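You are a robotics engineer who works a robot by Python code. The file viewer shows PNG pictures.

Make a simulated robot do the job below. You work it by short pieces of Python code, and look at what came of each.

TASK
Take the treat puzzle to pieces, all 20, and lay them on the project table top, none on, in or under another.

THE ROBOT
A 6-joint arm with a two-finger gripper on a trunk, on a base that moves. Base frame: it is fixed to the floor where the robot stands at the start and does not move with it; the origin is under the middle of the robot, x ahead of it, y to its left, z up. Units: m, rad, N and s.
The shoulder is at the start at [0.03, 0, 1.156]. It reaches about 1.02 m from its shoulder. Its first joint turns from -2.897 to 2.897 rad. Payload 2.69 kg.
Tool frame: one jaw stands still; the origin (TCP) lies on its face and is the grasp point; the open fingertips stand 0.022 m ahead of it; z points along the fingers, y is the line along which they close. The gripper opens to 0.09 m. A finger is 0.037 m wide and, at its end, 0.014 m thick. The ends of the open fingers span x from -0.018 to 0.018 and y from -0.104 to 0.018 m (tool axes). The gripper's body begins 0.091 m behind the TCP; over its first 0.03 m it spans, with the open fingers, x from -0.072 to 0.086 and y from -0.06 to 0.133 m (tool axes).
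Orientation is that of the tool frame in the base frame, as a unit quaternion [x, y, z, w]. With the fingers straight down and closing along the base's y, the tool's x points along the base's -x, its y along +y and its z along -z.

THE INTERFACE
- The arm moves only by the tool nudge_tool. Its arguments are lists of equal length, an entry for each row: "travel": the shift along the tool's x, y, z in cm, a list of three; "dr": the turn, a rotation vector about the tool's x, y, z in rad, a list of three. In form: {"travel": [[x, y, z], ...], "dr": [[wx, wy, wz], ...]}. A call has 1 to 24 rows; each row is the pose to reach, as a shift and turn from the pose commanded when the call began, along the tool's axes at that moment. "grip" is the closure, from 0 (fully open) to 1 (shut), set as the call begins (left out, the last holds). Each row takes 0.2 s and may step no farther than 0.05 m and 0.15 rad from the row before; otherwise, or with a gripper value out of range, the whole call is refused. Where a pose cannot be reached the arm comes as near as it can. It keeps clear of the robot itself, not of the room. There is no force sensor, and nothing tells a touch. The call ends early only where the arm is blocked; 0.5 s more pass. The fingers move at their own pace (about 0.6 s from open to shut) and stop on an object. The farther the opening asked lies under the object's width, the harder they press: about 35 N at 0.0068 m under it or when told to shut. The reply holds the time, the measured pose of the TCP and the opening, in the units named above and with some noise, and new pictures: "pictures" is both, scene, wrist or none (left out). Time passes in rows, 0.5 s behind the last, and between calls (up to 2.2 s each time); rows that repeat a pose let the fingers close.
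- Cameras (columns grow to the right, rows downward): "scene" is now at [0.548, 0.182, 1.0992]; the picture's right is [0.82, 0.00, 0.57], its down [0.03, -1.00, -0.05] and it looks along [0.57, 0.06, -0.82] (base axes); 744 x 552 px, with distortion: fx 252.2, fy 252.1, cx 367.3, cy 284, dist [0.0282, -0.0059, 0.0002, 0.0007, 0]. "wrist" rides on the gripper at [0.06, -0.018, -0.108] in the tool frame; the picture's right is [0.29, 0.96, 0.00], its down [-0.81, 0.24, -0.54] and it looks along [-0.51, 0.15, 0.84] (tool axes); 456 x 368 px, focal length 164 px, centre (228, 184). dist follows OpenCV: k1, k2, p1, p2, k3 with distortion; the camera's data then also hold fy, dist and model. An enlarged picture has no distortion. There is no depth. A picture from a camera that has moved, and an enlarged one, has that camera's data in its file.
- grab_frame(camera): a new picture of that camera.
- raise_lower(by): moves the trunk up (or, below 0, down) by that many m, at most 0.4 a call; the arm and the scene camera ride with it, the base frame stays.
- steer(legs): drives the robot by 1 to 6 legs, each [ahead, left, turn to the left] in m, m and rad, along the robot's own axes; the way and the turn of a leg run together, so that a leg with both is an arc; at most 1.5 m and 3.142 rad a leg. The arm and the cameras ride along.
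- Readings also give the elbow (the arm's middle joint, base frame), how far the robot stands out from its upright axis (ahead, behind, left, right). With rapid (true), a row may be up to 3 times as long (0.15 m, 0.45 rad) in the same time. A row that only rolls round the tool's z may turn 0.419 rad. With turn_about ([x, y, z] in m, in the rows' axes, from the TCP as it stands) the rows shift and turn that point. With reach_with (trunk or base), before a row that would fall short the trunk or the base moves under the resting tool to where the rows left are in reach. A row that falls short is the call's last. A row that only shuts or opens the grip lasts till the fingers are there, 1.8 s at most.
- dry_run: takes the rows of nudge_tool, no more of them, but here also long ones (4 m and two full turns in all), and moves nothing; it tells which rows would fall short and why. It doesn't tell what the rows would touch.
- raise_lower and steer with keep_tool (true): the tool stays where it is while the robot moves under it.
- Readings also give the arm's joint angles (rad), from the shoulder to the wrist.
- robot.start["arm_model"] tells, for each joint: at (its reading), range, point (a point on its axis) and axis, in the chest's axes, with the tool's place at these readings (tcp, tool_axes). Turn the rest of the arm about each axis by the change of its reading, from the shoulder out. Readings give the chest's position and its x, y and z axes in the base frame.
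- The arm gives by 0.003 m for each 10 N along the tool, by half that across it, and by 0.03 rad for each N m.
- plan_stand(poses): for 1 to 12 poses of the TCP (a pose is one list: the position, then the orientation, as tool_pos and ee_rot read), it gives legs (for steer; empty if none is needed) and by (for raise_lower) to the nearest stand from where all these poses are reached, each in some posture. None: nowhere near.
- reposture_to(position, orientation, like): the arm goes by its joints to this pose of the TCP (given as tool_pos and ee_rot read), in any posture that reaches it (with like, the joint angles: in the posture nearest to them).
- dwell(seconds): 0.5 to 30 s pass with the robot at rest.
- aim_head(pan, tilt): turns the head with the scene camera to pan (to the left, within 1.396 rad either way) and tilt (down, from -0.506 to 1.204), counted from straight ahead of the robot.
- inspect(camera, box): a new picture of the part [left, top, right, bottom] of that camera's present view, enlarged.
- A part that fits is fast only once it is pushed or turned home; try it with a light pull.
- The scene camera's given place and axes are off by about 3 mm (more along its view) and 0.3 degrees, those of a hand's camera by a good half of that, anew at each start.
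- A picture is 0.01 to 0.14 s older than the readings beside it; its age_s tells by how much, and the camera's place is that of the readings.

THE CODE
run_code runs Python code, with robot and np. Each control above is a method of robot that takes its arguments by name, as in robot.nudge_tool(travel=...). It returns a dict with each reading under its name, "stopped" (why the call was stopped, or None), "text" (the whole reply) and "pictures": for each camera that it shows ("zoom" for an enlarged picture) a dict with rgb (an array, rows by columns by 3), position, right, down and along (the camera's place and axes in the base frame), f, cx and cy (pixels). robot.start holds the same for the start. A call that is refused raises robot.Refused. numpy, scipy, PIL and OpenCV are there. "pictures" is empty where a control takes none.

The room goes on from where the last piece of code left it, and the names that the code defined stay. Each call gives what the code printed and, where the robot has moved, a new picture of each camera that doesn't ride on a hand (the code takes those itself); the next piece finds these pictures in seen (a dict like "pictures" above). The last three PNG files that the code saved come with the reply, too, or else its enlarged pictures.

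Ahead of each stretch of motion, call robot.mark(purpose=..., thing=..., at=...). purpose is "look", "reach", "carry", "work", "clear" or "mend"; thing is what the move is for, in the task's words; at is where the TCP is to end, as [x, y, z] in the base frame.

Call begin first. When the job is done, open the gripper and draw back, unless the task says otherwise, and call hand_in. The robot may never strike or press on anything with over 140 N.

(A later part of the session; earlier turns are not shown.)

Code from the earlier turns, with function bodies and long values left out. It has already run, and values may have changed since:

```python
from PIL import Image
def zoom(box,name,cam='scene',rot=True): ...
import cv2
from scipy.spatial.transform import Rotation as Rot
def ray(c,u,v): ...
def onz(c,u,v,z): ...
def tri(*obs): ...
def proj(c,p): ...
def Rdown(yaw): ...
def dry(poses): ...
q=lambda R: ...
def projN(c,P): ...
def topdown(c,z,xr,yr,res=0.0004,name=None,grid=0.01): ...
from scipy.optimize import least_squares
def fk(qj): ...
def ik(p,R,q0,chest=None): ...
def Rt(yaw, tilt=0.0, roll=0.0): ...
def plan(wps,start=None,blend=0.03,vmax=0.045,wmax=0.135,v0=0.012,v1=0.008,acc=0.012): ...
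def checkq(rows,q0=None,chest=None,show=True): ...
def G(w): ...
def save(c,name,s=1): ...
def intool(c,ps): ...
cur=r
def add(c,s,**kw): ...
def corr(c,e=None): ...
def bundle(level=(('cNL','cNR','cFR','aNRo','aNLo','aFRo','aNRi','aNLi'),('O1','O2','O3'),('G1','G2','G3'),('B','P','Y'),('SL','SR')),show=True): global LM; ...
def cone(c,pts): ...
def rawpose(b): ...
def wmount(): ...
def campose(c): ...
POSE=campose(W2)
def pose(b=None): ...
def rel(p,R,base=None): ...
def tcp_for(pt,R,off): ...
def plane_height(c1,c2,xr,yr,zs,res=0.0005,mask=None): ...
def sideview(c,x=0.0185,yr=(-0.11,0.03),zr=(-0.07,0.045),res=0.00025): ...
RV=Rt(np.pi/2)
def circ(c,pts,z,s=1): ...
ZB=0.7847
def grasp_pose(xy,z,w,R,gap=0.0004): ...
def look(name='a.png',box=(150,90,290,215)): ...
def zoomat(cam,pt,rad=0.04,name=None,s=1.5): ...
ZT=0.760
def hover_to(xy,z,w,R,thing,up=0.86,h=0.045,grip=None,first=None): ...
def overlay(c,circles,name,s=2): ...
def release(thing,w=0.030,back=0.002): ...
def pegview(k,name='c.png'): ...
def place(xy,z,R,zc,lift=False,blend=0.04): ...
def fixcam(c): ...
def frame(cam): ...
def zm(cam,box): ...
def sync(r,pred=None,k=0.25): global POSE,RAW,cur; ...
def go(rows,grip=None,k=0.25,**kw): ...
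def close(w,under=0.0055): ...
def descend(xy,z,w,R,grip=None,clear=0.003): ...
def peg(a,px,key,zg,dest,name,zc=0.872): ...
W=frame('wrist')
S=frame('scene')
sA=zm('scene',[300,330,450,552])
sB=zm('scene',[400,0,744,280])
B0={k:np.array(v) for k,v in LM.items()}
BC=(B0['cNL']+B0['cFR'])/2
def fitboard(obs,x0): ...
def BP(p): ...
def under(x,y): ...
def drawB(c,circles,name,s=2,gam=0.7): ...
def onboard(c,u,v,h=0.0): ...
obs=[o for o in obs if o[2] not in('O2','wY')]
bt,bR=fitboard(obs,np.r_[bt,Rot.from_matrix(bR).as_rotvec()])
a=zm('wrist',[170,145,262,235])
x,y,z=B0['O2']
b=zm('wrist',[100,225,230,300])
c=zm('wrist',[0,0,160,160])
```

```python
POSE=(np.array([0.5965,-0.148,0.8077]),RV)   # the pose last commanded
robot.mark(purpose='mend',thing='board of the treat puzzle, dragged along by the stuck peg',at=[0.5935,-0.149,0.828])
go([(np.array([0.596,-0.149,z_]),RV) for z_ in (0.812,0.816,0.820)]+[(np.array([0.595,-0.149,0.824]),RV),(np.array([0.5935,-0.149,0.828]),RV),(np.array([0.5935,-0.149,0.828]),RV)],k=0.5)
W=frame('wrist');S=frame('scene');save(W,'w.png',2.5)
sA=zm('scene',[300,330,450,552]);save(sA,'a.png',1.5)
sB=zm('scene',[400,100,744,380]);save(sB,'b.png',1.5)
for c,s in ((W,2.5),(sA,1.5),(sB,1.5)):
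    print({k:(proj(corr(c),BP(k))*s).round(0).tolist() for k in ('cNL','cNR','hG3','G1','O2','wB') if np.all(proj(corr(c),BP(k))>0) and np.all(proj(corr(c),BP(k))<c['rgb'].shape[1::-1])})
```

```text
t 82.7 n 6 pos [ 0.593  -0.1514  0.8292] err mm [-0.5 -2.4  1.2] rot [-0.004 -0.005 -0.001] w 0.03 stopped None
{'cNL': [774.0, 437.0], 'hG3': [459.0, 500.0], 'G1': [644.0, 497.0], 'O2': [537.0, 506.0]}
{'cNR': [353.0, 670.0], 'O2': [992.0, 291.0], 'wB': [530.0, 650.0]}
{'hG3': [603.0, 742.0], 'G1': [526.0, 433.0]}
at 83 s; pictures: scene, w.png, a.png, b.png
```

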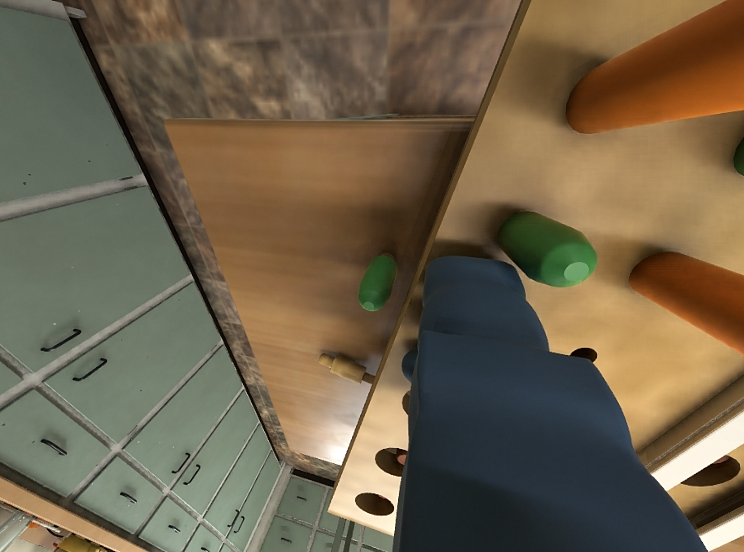

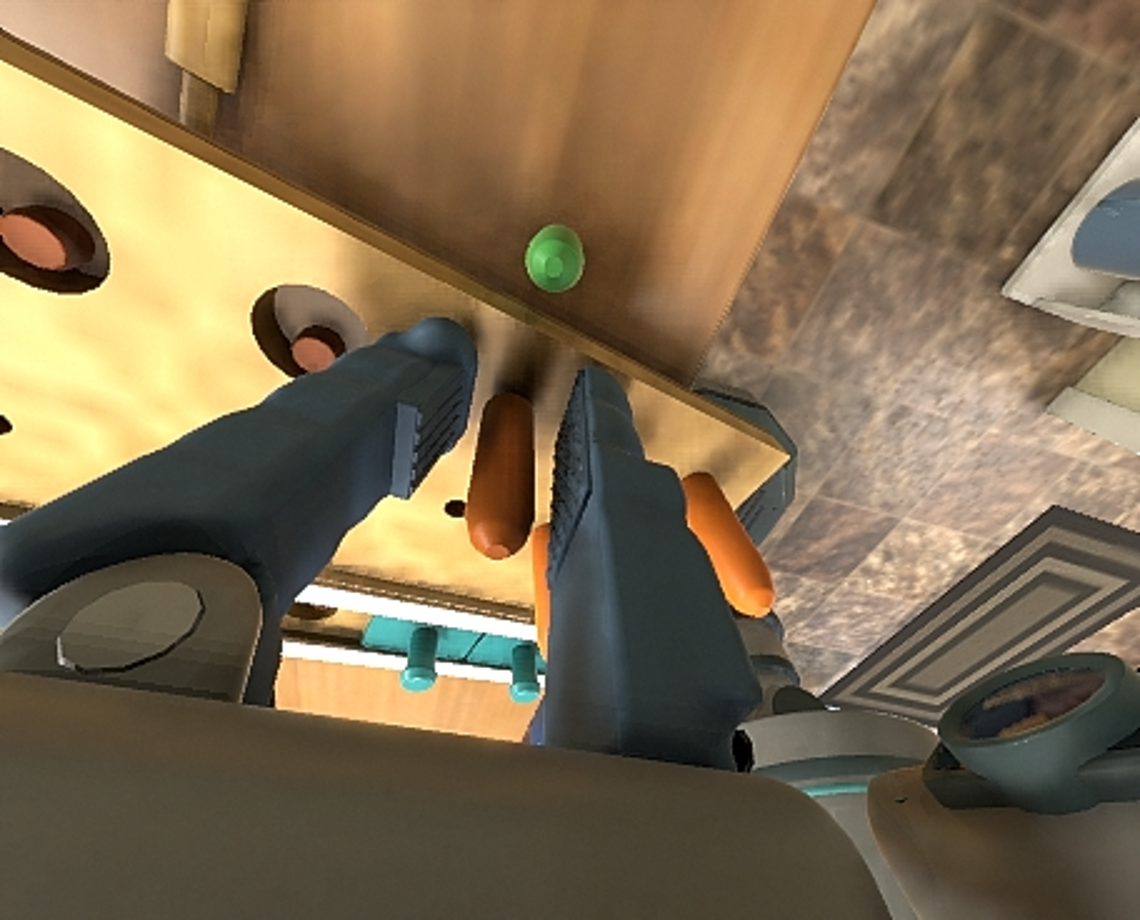

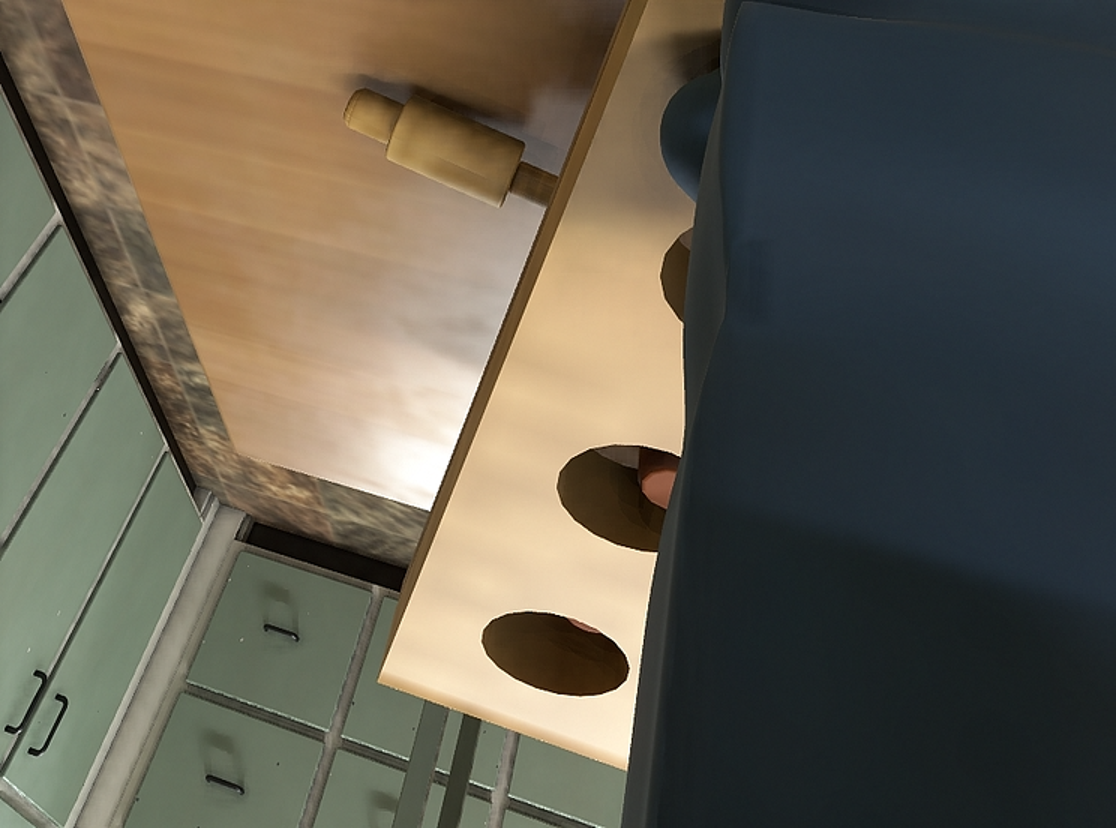

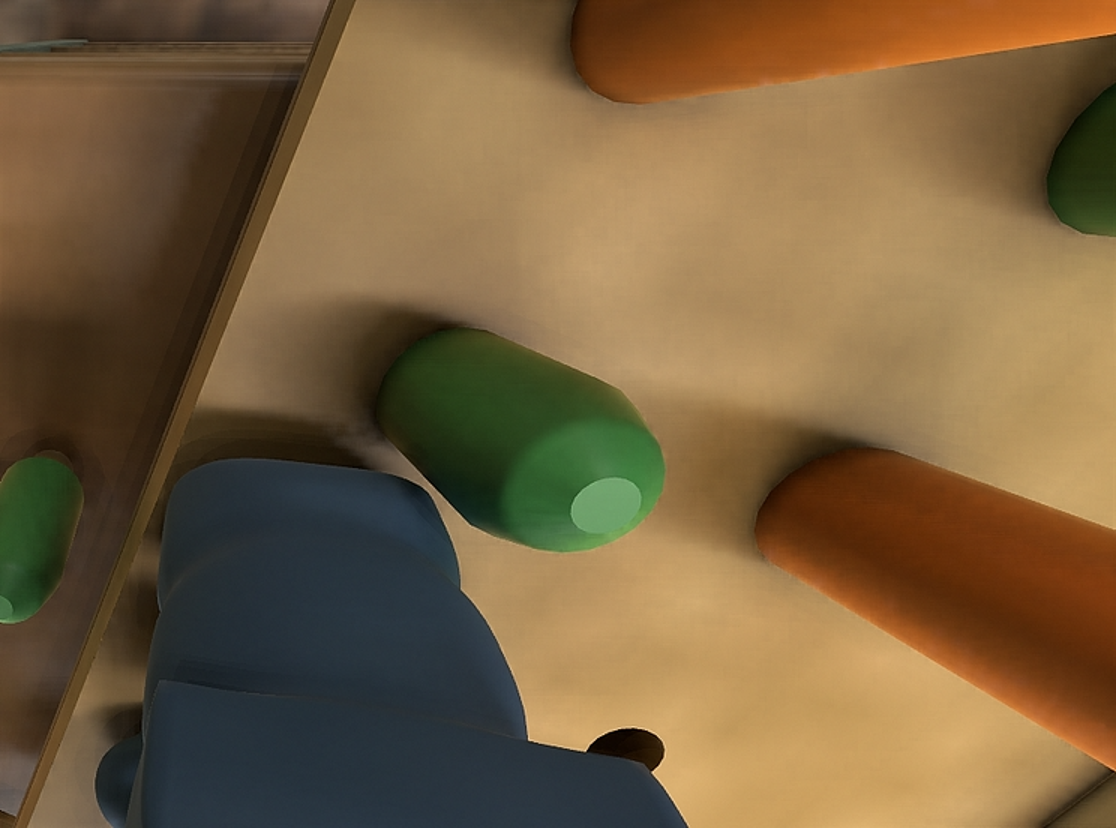

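```python
obs=[(W,2.5,'cNL',(789,458)),(W,2.5,'hG3',(457,509)),(sA,1.5,'cNR',(377,682)),(sA,1.5,'wB',(555,653)),(sB,1.5,'G1',(606,505)),(sB,1.5,'hG3',(625,751))]
bt,bR=fitboard(obs,np.r_[bt,Rot.from_matrix(bR).as_rotvec()])
def report():
    print(bt,'n',bR[:,2],'tilt deg',np.degrees(np.arccos(bR[2,2])),'yaw',np.degrees(np.arctan2(bR[1,0],bR[0,0])))
    for k in ('cNL','cNR','cFL','cFR'): print(k,BP(k),'bottom',BP(B0[k]-[0,0,0.0245]))
report()
for k in ('O2','hO2','G1','O1','O3','G2','Rd'): print(k,BP(k),POSE[1].T@(BP(k)-POSE[0]))
for nm,(x,y) in dict(blue=(0.708,-0.037),ball=(0.742,-0.137),arch=(0.818,-0.07),edgeA=(0.535,-0.157),edgeB=(0.535,0.01),com=bt[:2]).items(): print(nm,under(x,y))
a=zm('wrist',[165,140,257,230]);x,y,z=B0['O2'];drawB(a,[(x,y,ZB,0.009),(x,y,z,0.003),(x,y,z-0.01,0.009)],'a.png',2.5)
print('collar',onz(corr(sA),456/1.5,152/1.5,0.768),onz(corr(sA),350/1.5,108/1.5,0.767))
```

```text
res [[0.8, -1.1], [0.1, -0.9], [0.5, -0.2], [0.2, 0.0], [0.5, -0.6], [-1.1, 1.9]]
[ 0.6818 -0.083   0.8123] n [-0.1458  0.0765  0.9864] tilt deg 9.476948810980502 yaw 76.65740879795092
cNL [ 0.4945 -0.1486  0.7896] bottom [ 0.498  -0.1505  0.7655]
cNR [ 0.8222 -0.2219  0.8437] bottom [ 0.8258 -0.2238  0.8196]
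cFL [0.5414 0.056  0.7808] bottom [0.545  0.0541 0.7566]
cFR [ 0.8692 -0.0173  0.8349] bottom [ 0.8728 -0.0192  0.8107]
O2 [ 0.6042 -0.1389  0.866 ] [-0.0112 -0.0111 -0.0375]
hO2 [ 0.613  -0.1435  0.8069] [-0.0067 -0.0197  0.0218]
G1 [ 0.5648 -0.1311  0.8372] [-0.0191  0.0284 -0.0087]
O1 [ 0.5191 -0.1198  0.8519] [-0.0303  0.074  -0.0235]
O3 [ 0.5736 -0.0787  0.8569] [-0.0714  0.0196 -0.0285]
G2 [ 0.534  -0.071   0.8281] [-0.0792  0.0593  0.0002]
Rd [ 0.7809 -0.0359  0.8508] [-0.1144 -0.1877 -0.022 ]
blue 0.7877147902113526
ball 0.8004972123824934
arch 0.8065339012855002
edgeA 0.7714513994509583
edgeB 0.7584975441558738
com 0.7874115716033259
collar [ 0.7254 -0.223   0.768 ] [ 0.7188 -0.25    0.767 ]
at 83 s; pictures: a.png
```

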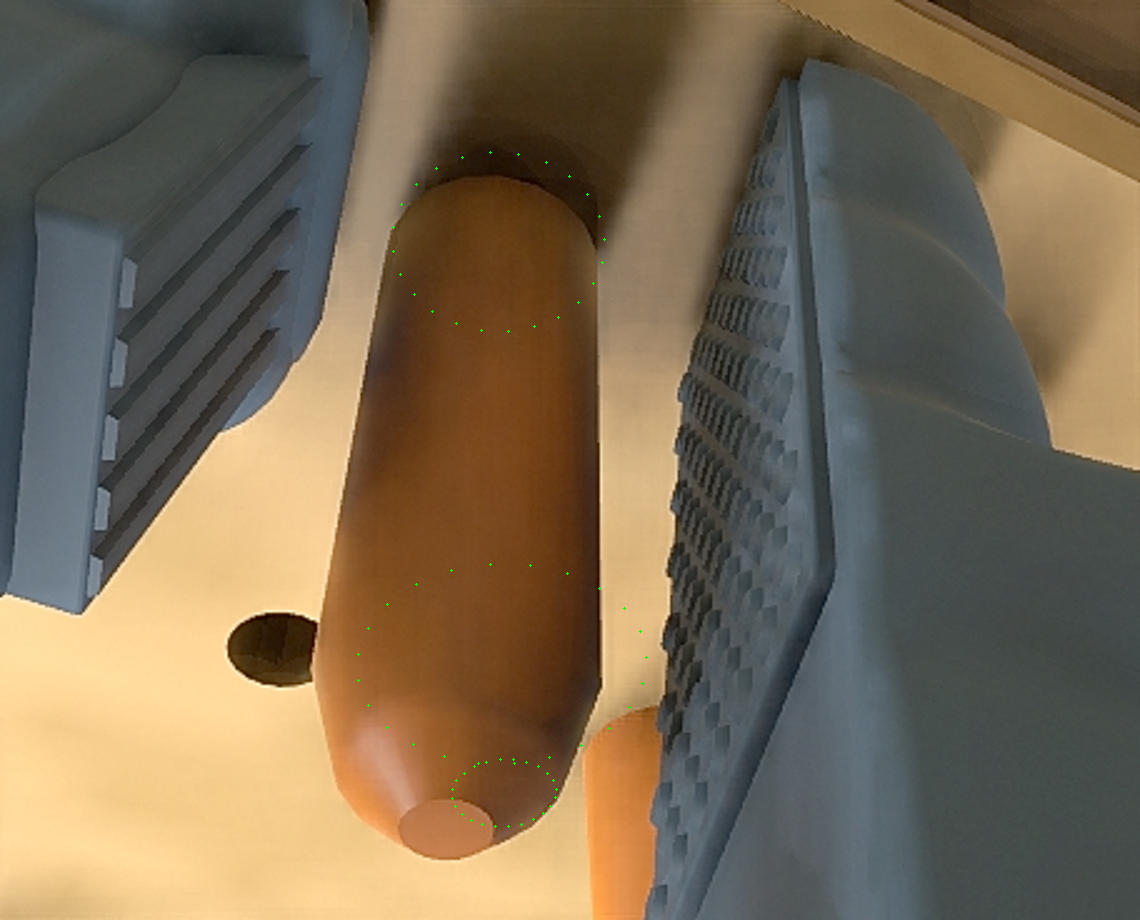

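```python
p,R=POSE
robot.mark(purpose='look',thing='blue lid and arch, hidden since the board was dragged',at=[0.70,-0.19,0.98])
rows=plan([(p+[-0.003,0.003,0.075],RV,0.02),([0.70,-0.19,0.98],RV)],blend=0.015,v0=0.006,v1=0.01);checkq(rows)
go(rows)
W=frame('wrist');S=frame('scene');save(W,'w.png',2.5);save(S,'s.png',1.6)
```

```text
n 9 max step 0.128 
 min [ 0.7664  0.8076  0.      1.1876 -0.0027  0.573  -2.4102  0.    ] 
 max [ 0.8442  0.9207  0.      1.6693 -0.0021  1.0408 -2.3335  0.    ] 
 end [ 0.7664  0.912   0.      1.1876 -0.0021  1.0408 -2.3335  0.    ]
t 85.5 n 9 pos [ 0.6992 -0.1903  0.9769] err mm [-0.8 -0.3 -3.1] rot [ 0.006  0.001 -0.002] w 0.03 stopped None
at 86 s; pictures: scene, w.png, s.png
```

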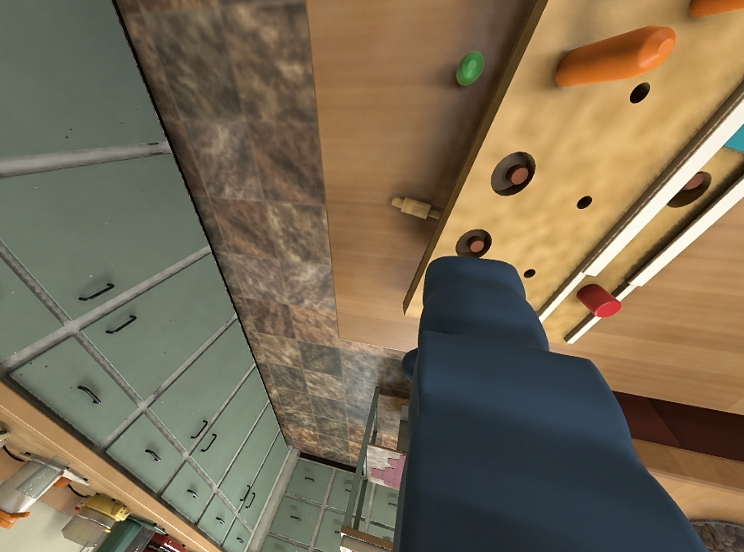

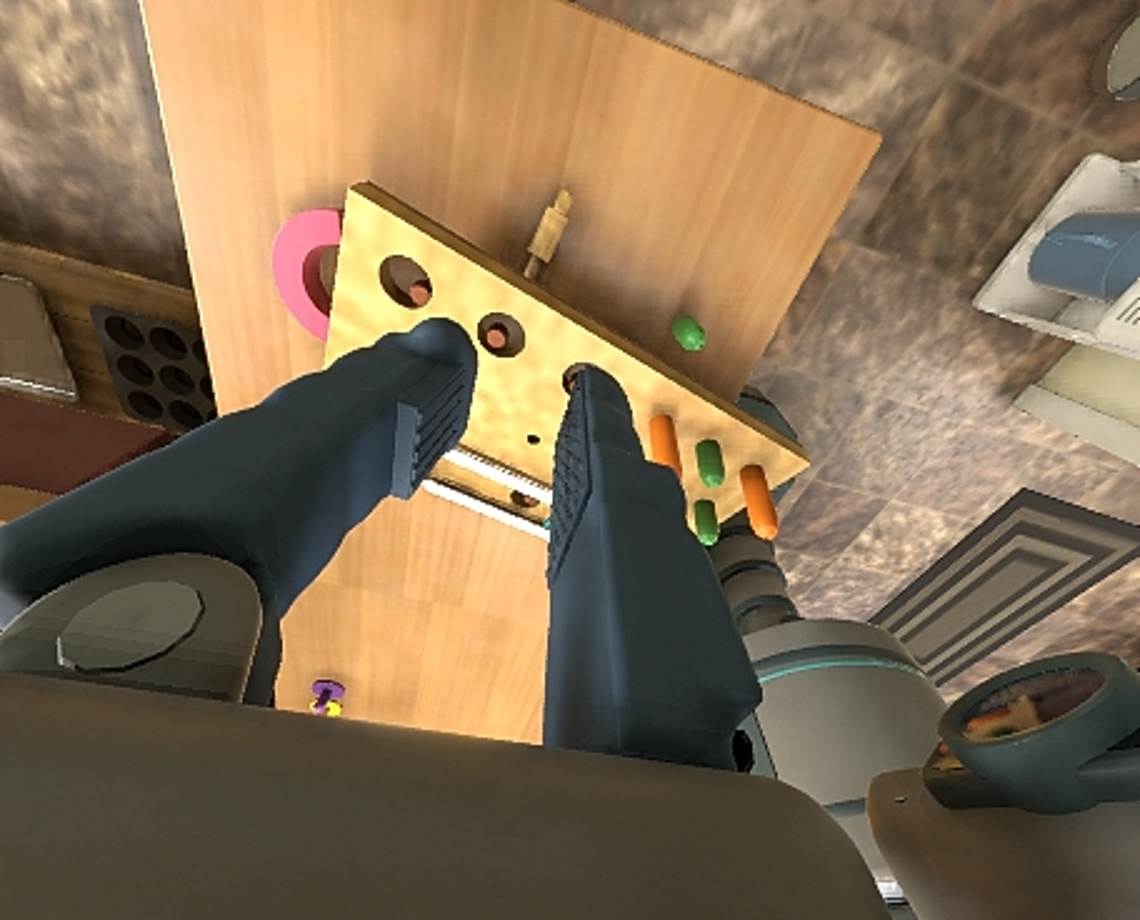

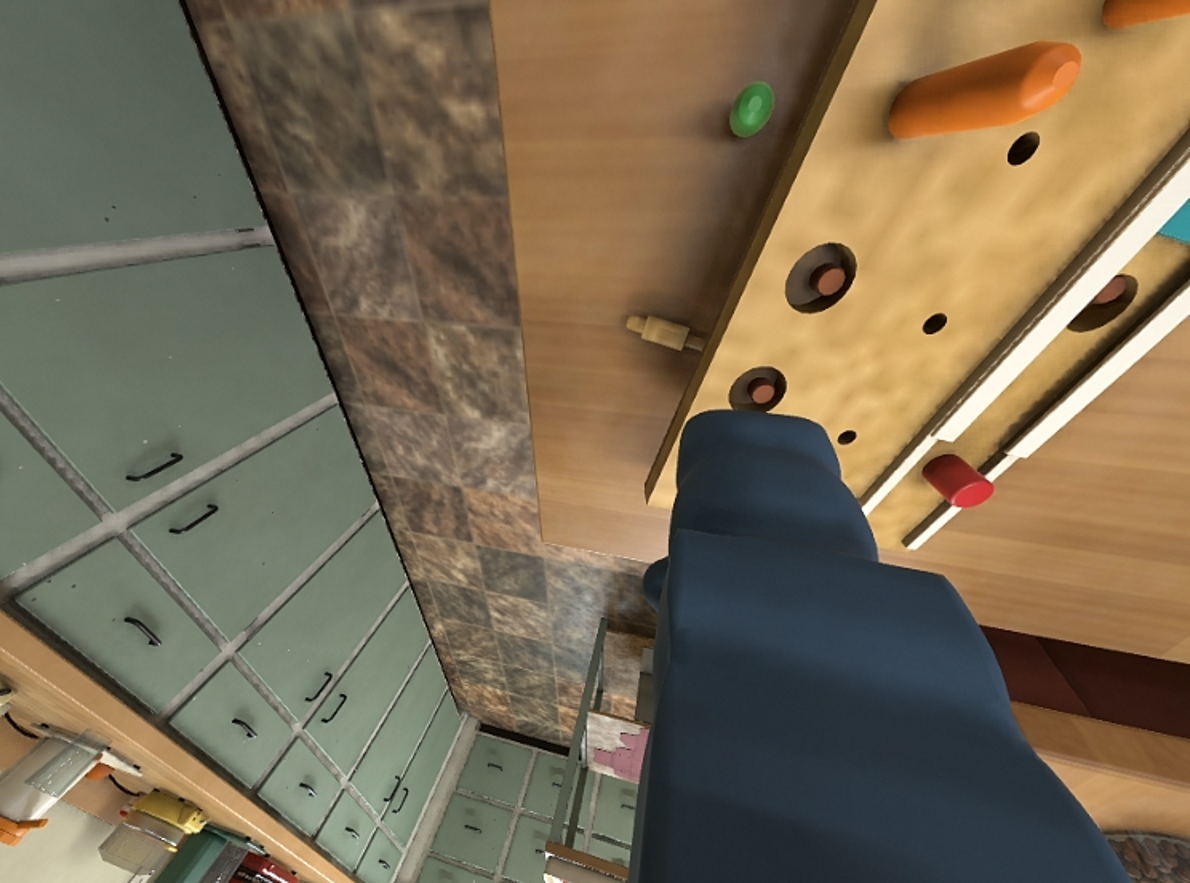

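```python
w1=zm('wrist',[100,60,250,180]);save(w1,'a.png',2.5)
w2=zm('wrist',[245,125,335,225]);save(w2,'b.png',2.5)
s1=zm('scene',[390,10,744,350]);save(s1,'c.png',1.5)
B0['hA1']=np.array([0.7766,0.1332,ZB]);B0['hA2']=np.array([0.7762,0.2052,ZB])
for c,s in ((w1,2.5),(w2,2.5),(s1,1.5)):
    print({k:(proj(corr(c),BP(k))*s).round(0).tolist() for k in ('cNL','cNR','hG3','G1','G2','O1','O2','wB','wP','wY','lip','Rd','hA1','hA2') if np.all(proj(corr(c),BP(k))>0) and np.all(proj(corr(c),BP(k))<c['rgb'].shape[1::-1])})
```

```text
{'cNR': [309.0, 119.0], 'wB': [488.0, 420.0], 'wP': [791.0, 566.0], 'wY': [1042.0, 687.0], 'hA1': [601.0, 789.0], 'hA2': [878.0, 895.0]}
{'cNL': [820.0, 428.0], 'hG3': [195.0, 524.0], 'G1': [568.0, 528.0], 'G2': [549.0, 756.0], 'O1': [772.0, 670.0], 'O2': [439.0, 524.0], 'wY': [83.0, 228.0]}
{'cNR': [271.0, 743.0], 'hG3': [812.0, 189.0], 'O2': [773.0, 41.0], 'wB': [376.0, 693.0], 'wP': [441.0, 553.0], 'wY': [526.0, 373.0], 'lip': [778.0, 660.0], 'Rd': [823.0, 754.0], 'hA1': [597.0, 646.0], 'hA2': [720.0, 455.0]}
at 86 s; pictures: a.png, b.png, c.png
```

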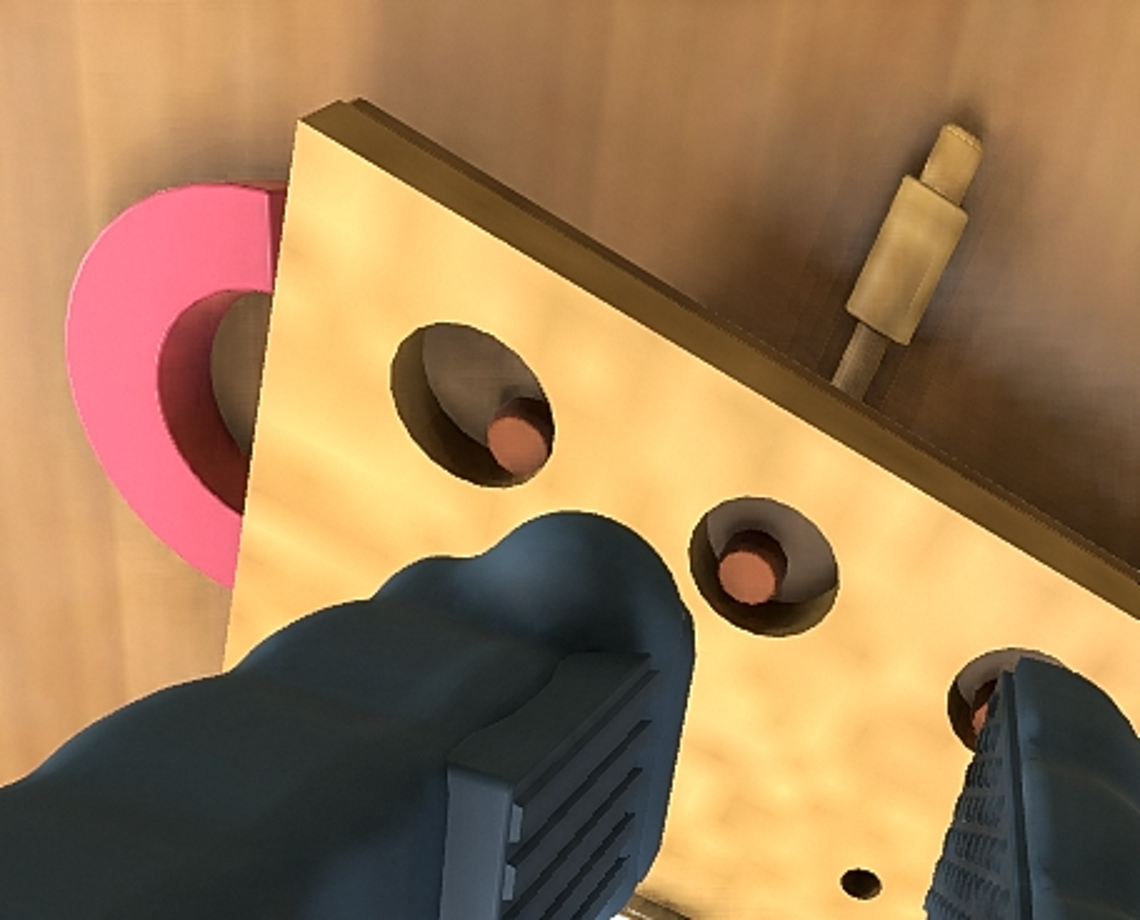

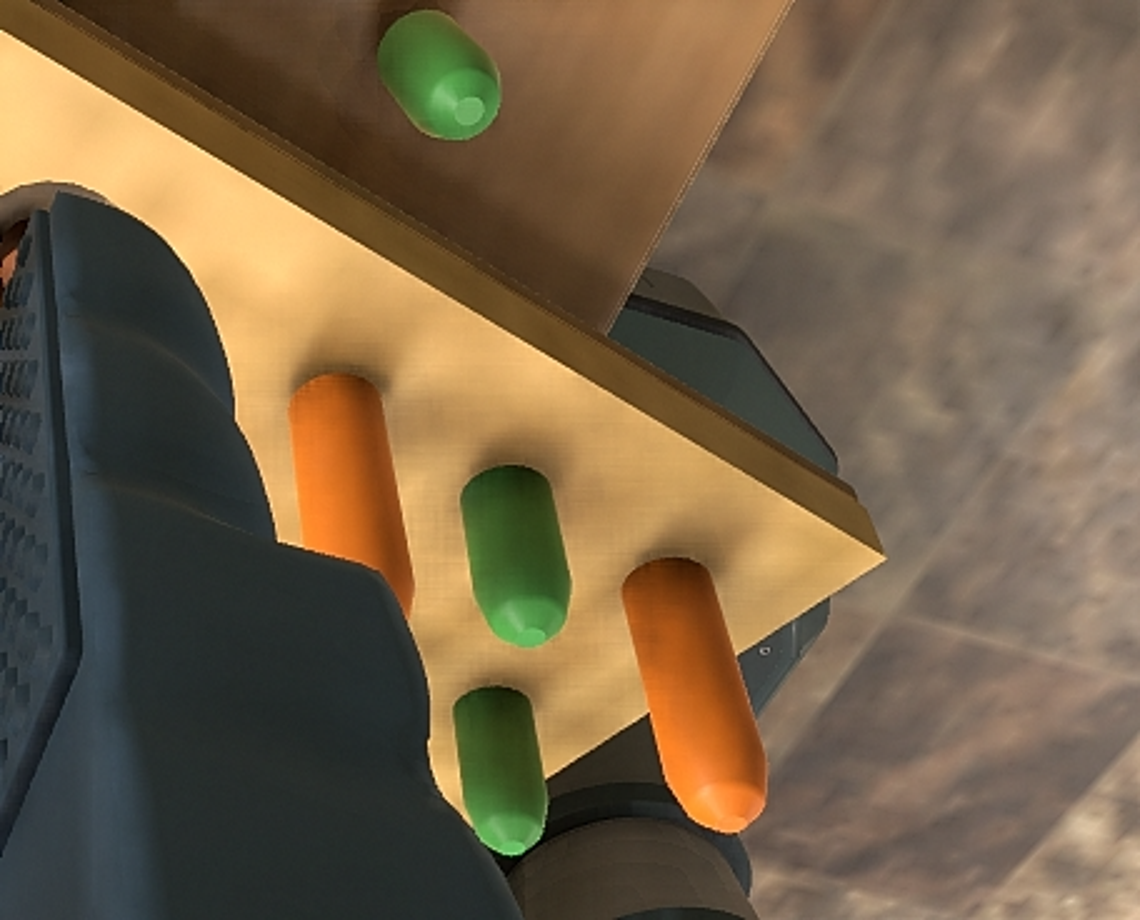

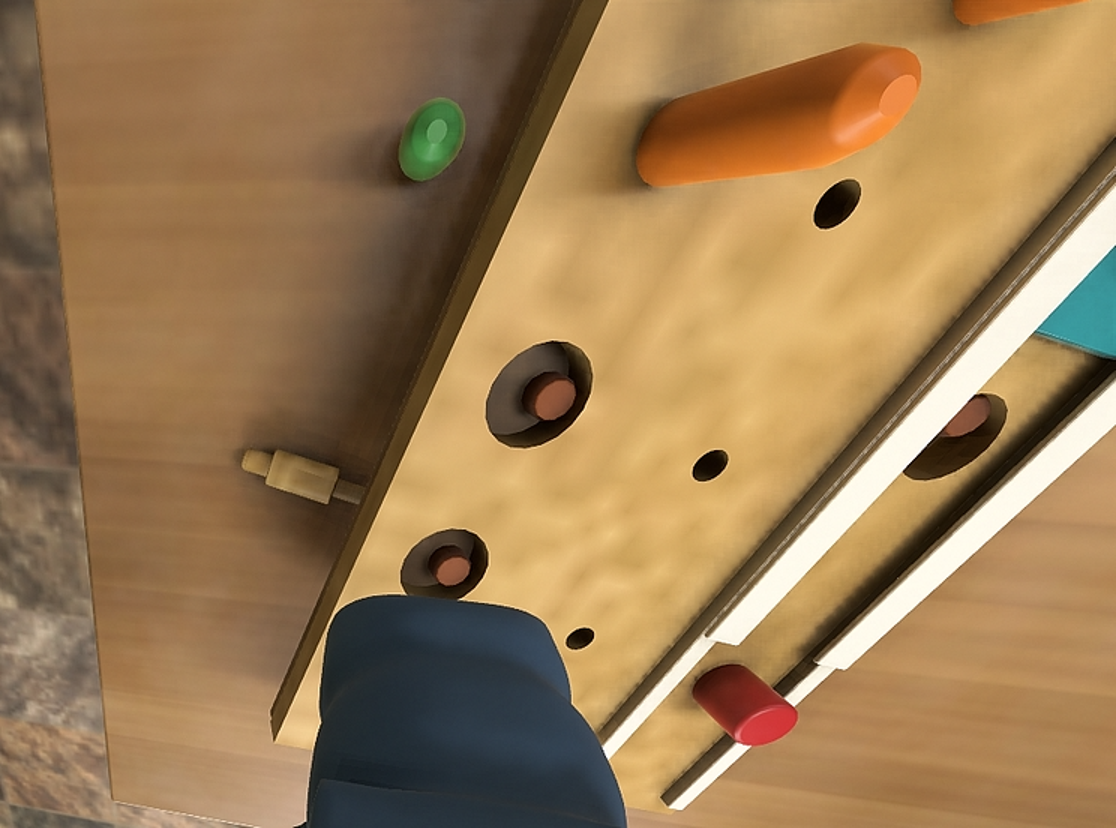

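```python
obs=[(w1,2.5,'cNR',(299,120)),(w1,2.5,'wB',(472,405)),(w1,2.5,'wP',(763,567)),(w1,2.5,'hA2',(861,884)),(w2,2.5,'cNL',(886,559)),(w2,2.5,'G1',(530,636)),(w2,2.5,'G2',(514,848)),(w2,2.5,'O1',(733,826)),
(s1,1.5,'cNR',(275,742)),(s1,1.5,'hG3',(837,204)),(s1,1.5,'wY',(539,395)),(s1,1.5,'hA2',(710,465)),(s1,1.5,'hA1',(580,638)),(s1,1.5,'lip',(739,645)),(s1,1.5,'Rd',(768,725))]
bt,bR=fitboard(obs,np.r_[bt,Rot.from_matrix(bR).as_rotvec()]);report()
for k in ('O2','hO2','G1','O1','O3','G2','Rd'): print(k,BP(k))
for nm,(x,y) in dict(blue=(0.708,-0.037),ball=(0.742,-0.137),arch=(0.84,-0.17),edgeA=(0.535,-0.157),edgeB=(0.535,0.01),com=bt[:2]).items(): print(nm,under(x,y))
print('arch',[onz(corr(w1),u/2.5,v/2.5,0.783) for u,v in [(268,195),(271,292),(66,330),(234,588),(243,514)]])
print('collar',onz(corr(w1),907/2.5,260/2.5,0.768),onz(corr(w1),960/2.5,135/2.5,0.767),onz(corr(w1),850/2.5,390/2.5,0.772))
print('O2 top',onboard(s1,898/1.5,97/1.5,0.06),onboard(s1,898/1.5,97/1.5,0.064),B0['O2'])
```

```text
res [[-1.1, -1.3], [0.6, 1.1], [0.9, 0.9], [-0.5, 0.7], [0.3, -0.4], [0.5, 0.3], [-0.0, 0.7], [-0.2, -0.8], [0.0, -0.8], [-0.1, 1.1], [-0.3, -0.2], [0.7, 0.5], [0.7, -0.4], [-0.8, -0.6], [-0.1, -0.4]]
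[ 0.6864 -0.0817  0.8095] n [0.0501 0.2303 0.9718] tilt deg 13.632012559817166 yaw 76.09203859837169
cNL [ 0.4972 -0.1414  0.8334] bottom [ 0.496  -0.147   0.8096]
cNR [ 0.828  -0.2207  0.8351] bottom [ 0.8268 -0.2263  0.8113]
cFL [0.5448 0.0572 0.7839] bottom [0.5436 0.0515 0.7601]
cFR [ 0.8756 -0.0221  0.7856] bottom [ 0.8744 -0.0277  0.7618]
O2 [ 0.6199 -0.1254  0.8851]
hO2 [ 0.6169 -0.1392  0.8268]
G1 [ 0.5758 -0.1202  0.8634]
O1 [ 0.534  -0.1048  0.8845]
O3 [ 0.5891 -0.0659  0.8726]
G2 [ 0.5447 -0.0608  0.851 ]
Rd [ 0.7919 -0.034   0.8207]
blue 0.7725842476690455
ball 0.7945274465250728
arch 0.7972927255719531
edgeA 0.8099435556655469
edgeB 0.7703697900456398
com 0.7842976517469311
arch [array([ 0.8563, -0.1987,  0.783 ]), array([ 0.8557, -0.18  ,  0.783 ]), array([ 0.899 , -0.1592,  0.783 ]), array([ 0.8645, -0.1099,  0.783 ]), array([ 0.8622, -0.1291,  0.783 ])]
collar [ 0.7253 -0.2248  0.768 ] [ 0.7206 -0.2509  0.767 ] [ 0.731  -0.1954  0.772 ]
O2 top [0.7066 0.2776 0.8446] [0.7035 0.2765 0.8486] [0.7053 0.2726 0.8447]
at 86 s; pictures: none, as the robot has not moved
```

```python
def boardR(bR_):  # tool axes for closing along the board's long side, fixed jaw toward its left end
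    return bR_@Rt(0.006)
HP=np.r_[B0['G1'][0],B0['G1'][1]+0.009+0.0004,ZB+0.0255]   # TCP in board coordinates
Rh=boardR(bR);tg=BP(HP);hov=tg+Rh[:,1]*0.003-Rh[:,2]*0.068
robot.mark(purpose='mend',thing='board of the treat puzzle, to be moved off the other pieces by two of its pegs',at=tg.tolist())
rows=plan([(hov-Rh[:,2]*0.025,Rh),(hov,Rh)],blend=0.02,v0=0.01,v1=0.008);checkq(rows);print(tg,hov)
go(rows,grip=G(0.074))
W=frame('wrist');S=frame('scene')
w1=zm('wrist',[110,90,300,250]);drawB(w1,[(*B0[k][:2],ZB,0.009) for k in('O2','G1','O3')]+[(*B0[k],0.003) for k in('O2','G1','O3')]+[(*B0['hG3'],0.005)],'a.png',2.5)
s1=zm('scene',[380,90,744,360]);drawB(s1,[(*B0[k][:2],ZB,0.009) for k in('O1','G2')]+[(*B0[k],0.003) for k in('O1','G2')]+[(*B0['cNL'],0.001)],'b.png',1.5)
save(W,'w.png',2)
```

```text
n 7 max step 0.182 
 min [ 0.725   0.6237  0.      1.2841 -0.4903  0.4553 -2.2985  0.    ] 
 max [ 0.7629  0.8686  0.      1.9607 -0.0212  0.9752 -1.6282  0.    ] 
 end [ 0.7302  0.6576  0.      1.9557 -0.4903  0.4553 -1.6282  0.    ]
[ 0.566  -0.1208  0.8513] [ 0.5665 -0.1044  0.9174]
t 87.4 n 7 pos [ 0.5659 -0.1031  0.9183] err mm [-0.6  1.4  0.9] rot [ 0.005  0.003 -0.002] w 0.0736 stopped None
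at 87 s; pictures: scene, a.png, b.png, w.png
```

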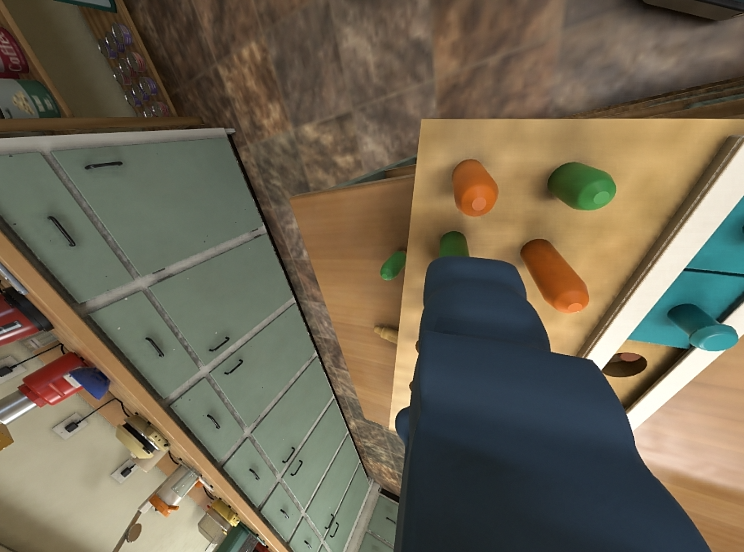

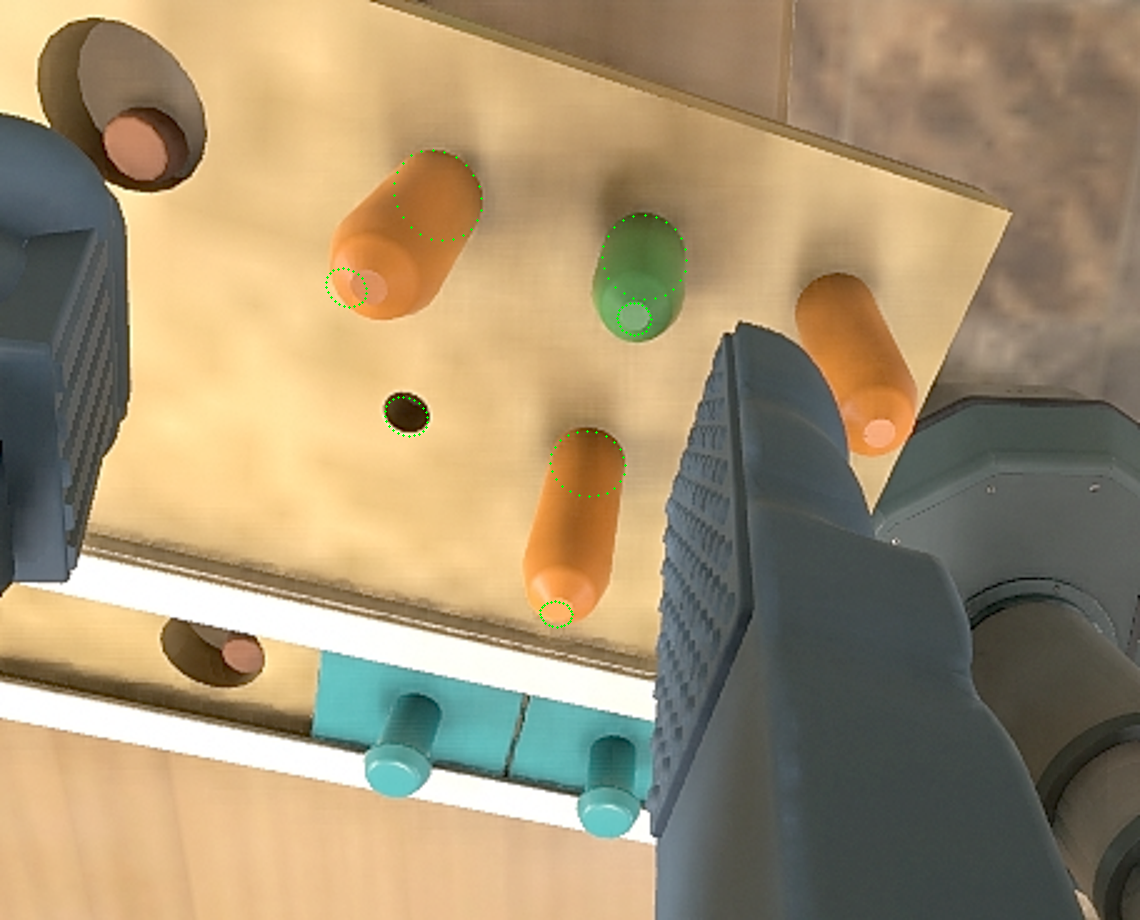

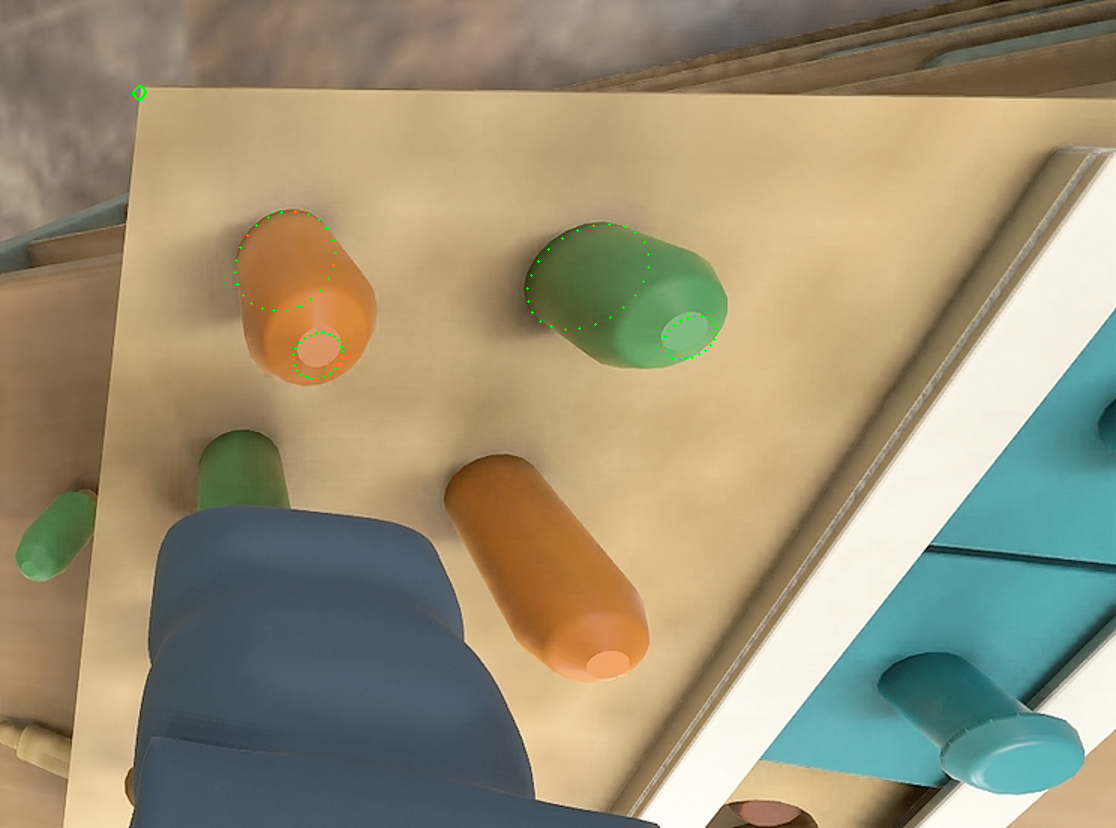

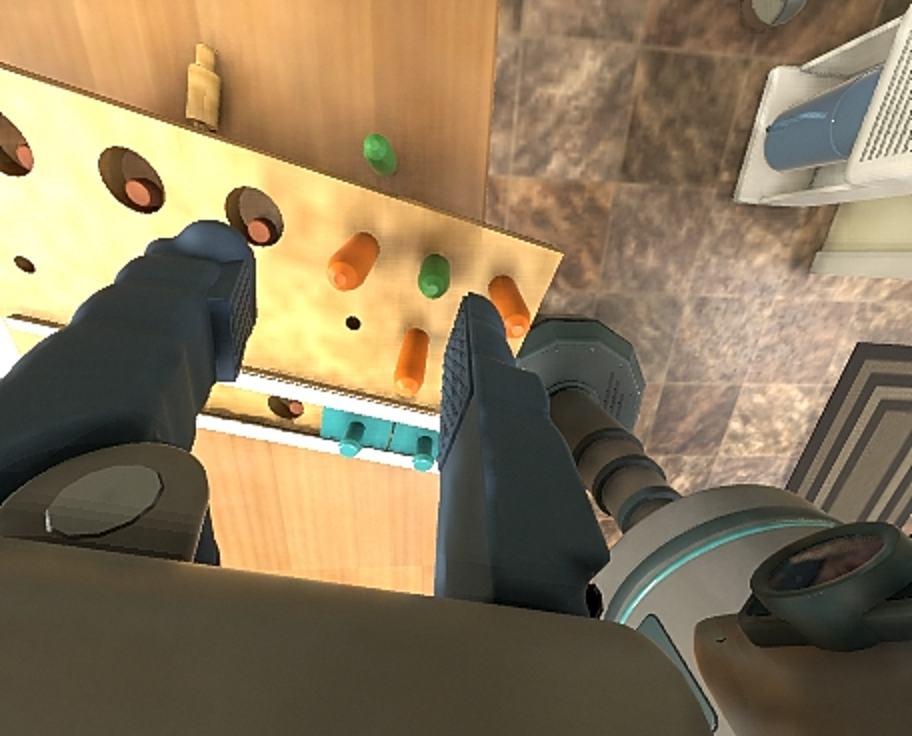

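```python
go(plan([(tg+Rh[:,1]*0.003-Rh[:,2]*0.010,Rh),(tg,Rh)],blend=0.005,v1=0.004,acc=0.008),k=0.1)
go([POSE]*3,grip=G(0.052),k=0.1)
W=frame('wrist');w1=zm('wrist',[110,90,300,250]);drawB(w1,[(*B0[k][:2],ZB,0.009) for k in('O2','G1','O3')]+[(*B0[k],0.003) for k in('O2','G1','O3')]+[(*B0['hG3'],0.005)],'a.png',2.5)
```

```text
t 88.8 n 5 pos [ 0.5664 -0.1211  0.8504] err mm [ 0.4 -0.3 -0.9] rot [ 0.006  0.004 -0.003] w 0.0736 stopped None
t 90.0 n 3 pos [ 0.5669 -0.1202  0.8505] err mm [ 0.9  0.6 -0.7] rot [ 0.006  0.002 -0.005] w 0.0556 stopped None
at 90 s; pictures: scene, a.png
```

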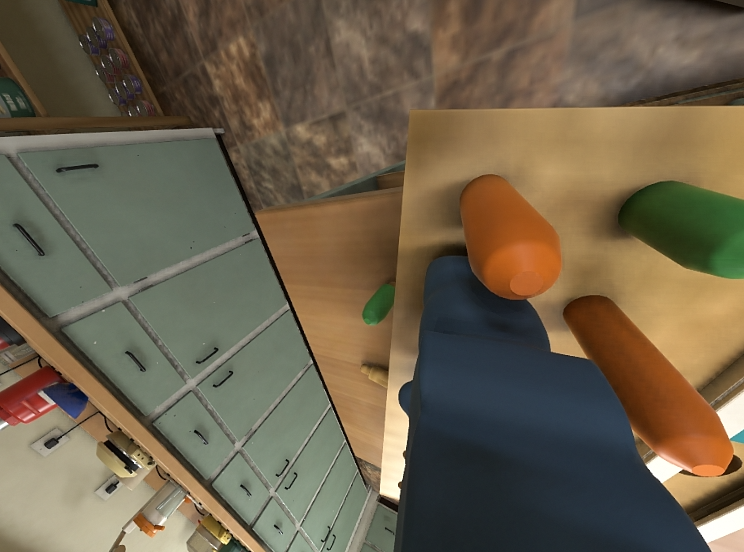

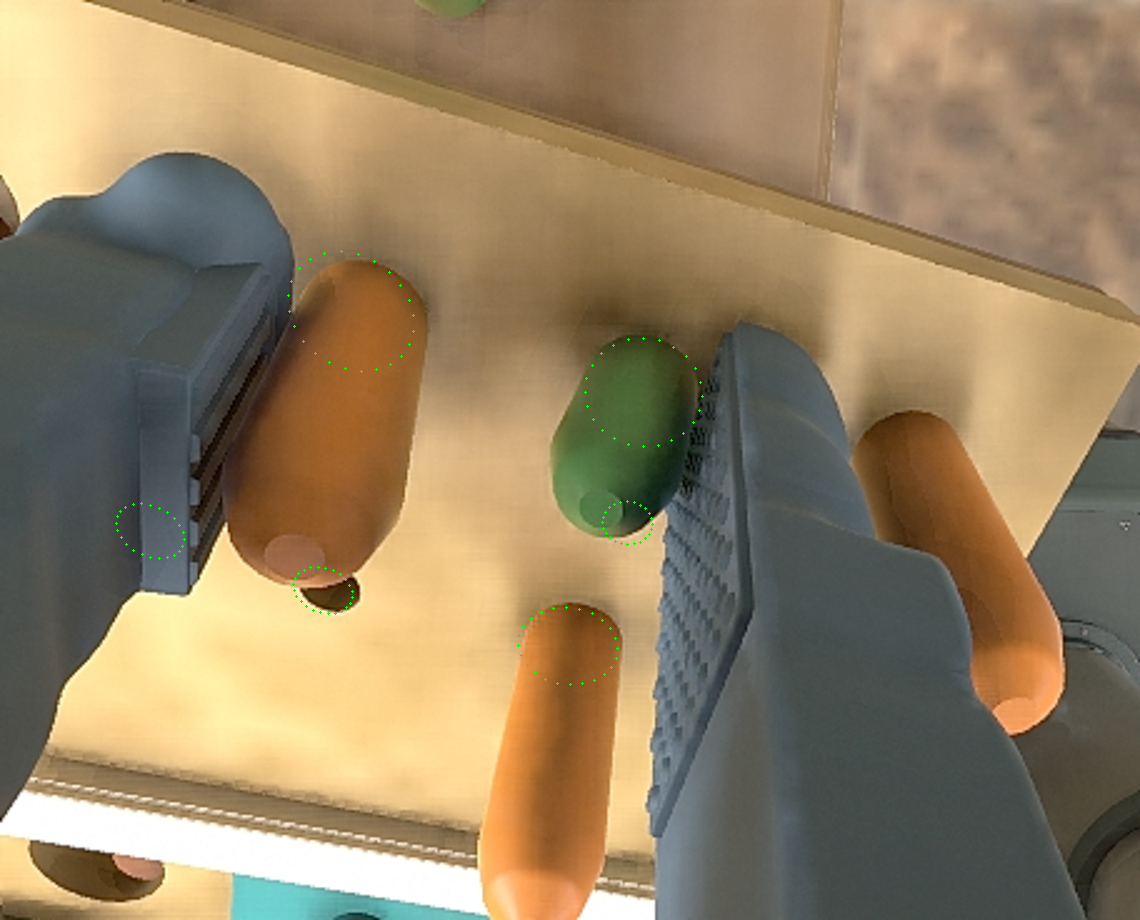

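```python
GP=bR.T@(POSE[0]-bt);GR=bR.T@POSE[1]          # tool in the board's frame
EF=np.array([(B0['cFL'][0]+B0['cFR'][0])/2,BC[1],ZB-0.0245])-BC   # middle of the far bottom edge
def boardpose(e_xy,yaw,tilt,ez=ZT):
    R=Rot.from_euler('z',yaw).as_matrix()@Rot.from_rotvec(np.array([-0.006,1,0])*tilt).as_matrix()
    return np.r_[e_xy,ez]-R@EF,R
def toolfor(t,R): return t+R@GP,R@GR
E0=bt+bR@EF;Y0=np.arctan2(bR[1,0],bR[0,0]);T0=np.arccos(bR[2,2]);print(E0,Y0,T0)
t_,R_=boardpose(E0[:2],Y0,T0,E0[2]);print(t_-bt,Rot.from_matrix(R_@bR.T).as_rotvec())
rows=[toolfor(*boardpose(E0[:2],Y0,T0+np.radians(d),E0[2])) for d in (0.8,2.0,3.0,3.5)]
robot.mark(purpose='mend',thing='board of the treat puzzle, carried back to the middle of the table',at=toolfor(*boardpose((0.85,0.215),0,0))[0].tolist())
go(rows,k=0.1)
bt,bR=boardpose(E0[:2],Y0,T0+np.radians(3.5),E0[2])
def holdview():
    w1=zm('wrist',[0,0,456,368]);drawB(w1,[(*B0[k][:2],ZB,0.009) for k in('O2','G1','O3','O1')]+[(*B0[k],0.016) for k in('wY','wP','wB')]+[(*B0['hG3'],0.005)],'a.png',2.5)
    s1=zm('scene',[300,60,744,552]);drawB(s1,[(*B0[k][:2],ZB,0.009) for k in('O1','G2','O3')]+[(*B0['cNL'],0.001),(*B0['cNR'],0.001)],'b.png',1.5)
    return w1,s1
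w1,s1=holdview()
```

```text
[0.7097 0.0117 0.761 ] 1.328056608096197 0.23792350284203
[ 0.0001 -0.      0.    ] [ 0.0011  0.005  -0.0014]
t 91.3 n 4 pos [ 0.5675 -0.1153  0.8598] err mm [-0.3 -0.3 -1.7] rot [0.004 0.003 0.001] w 0.0537 stopped None
at 91 s; pictures: scene, a.png, b.png
```

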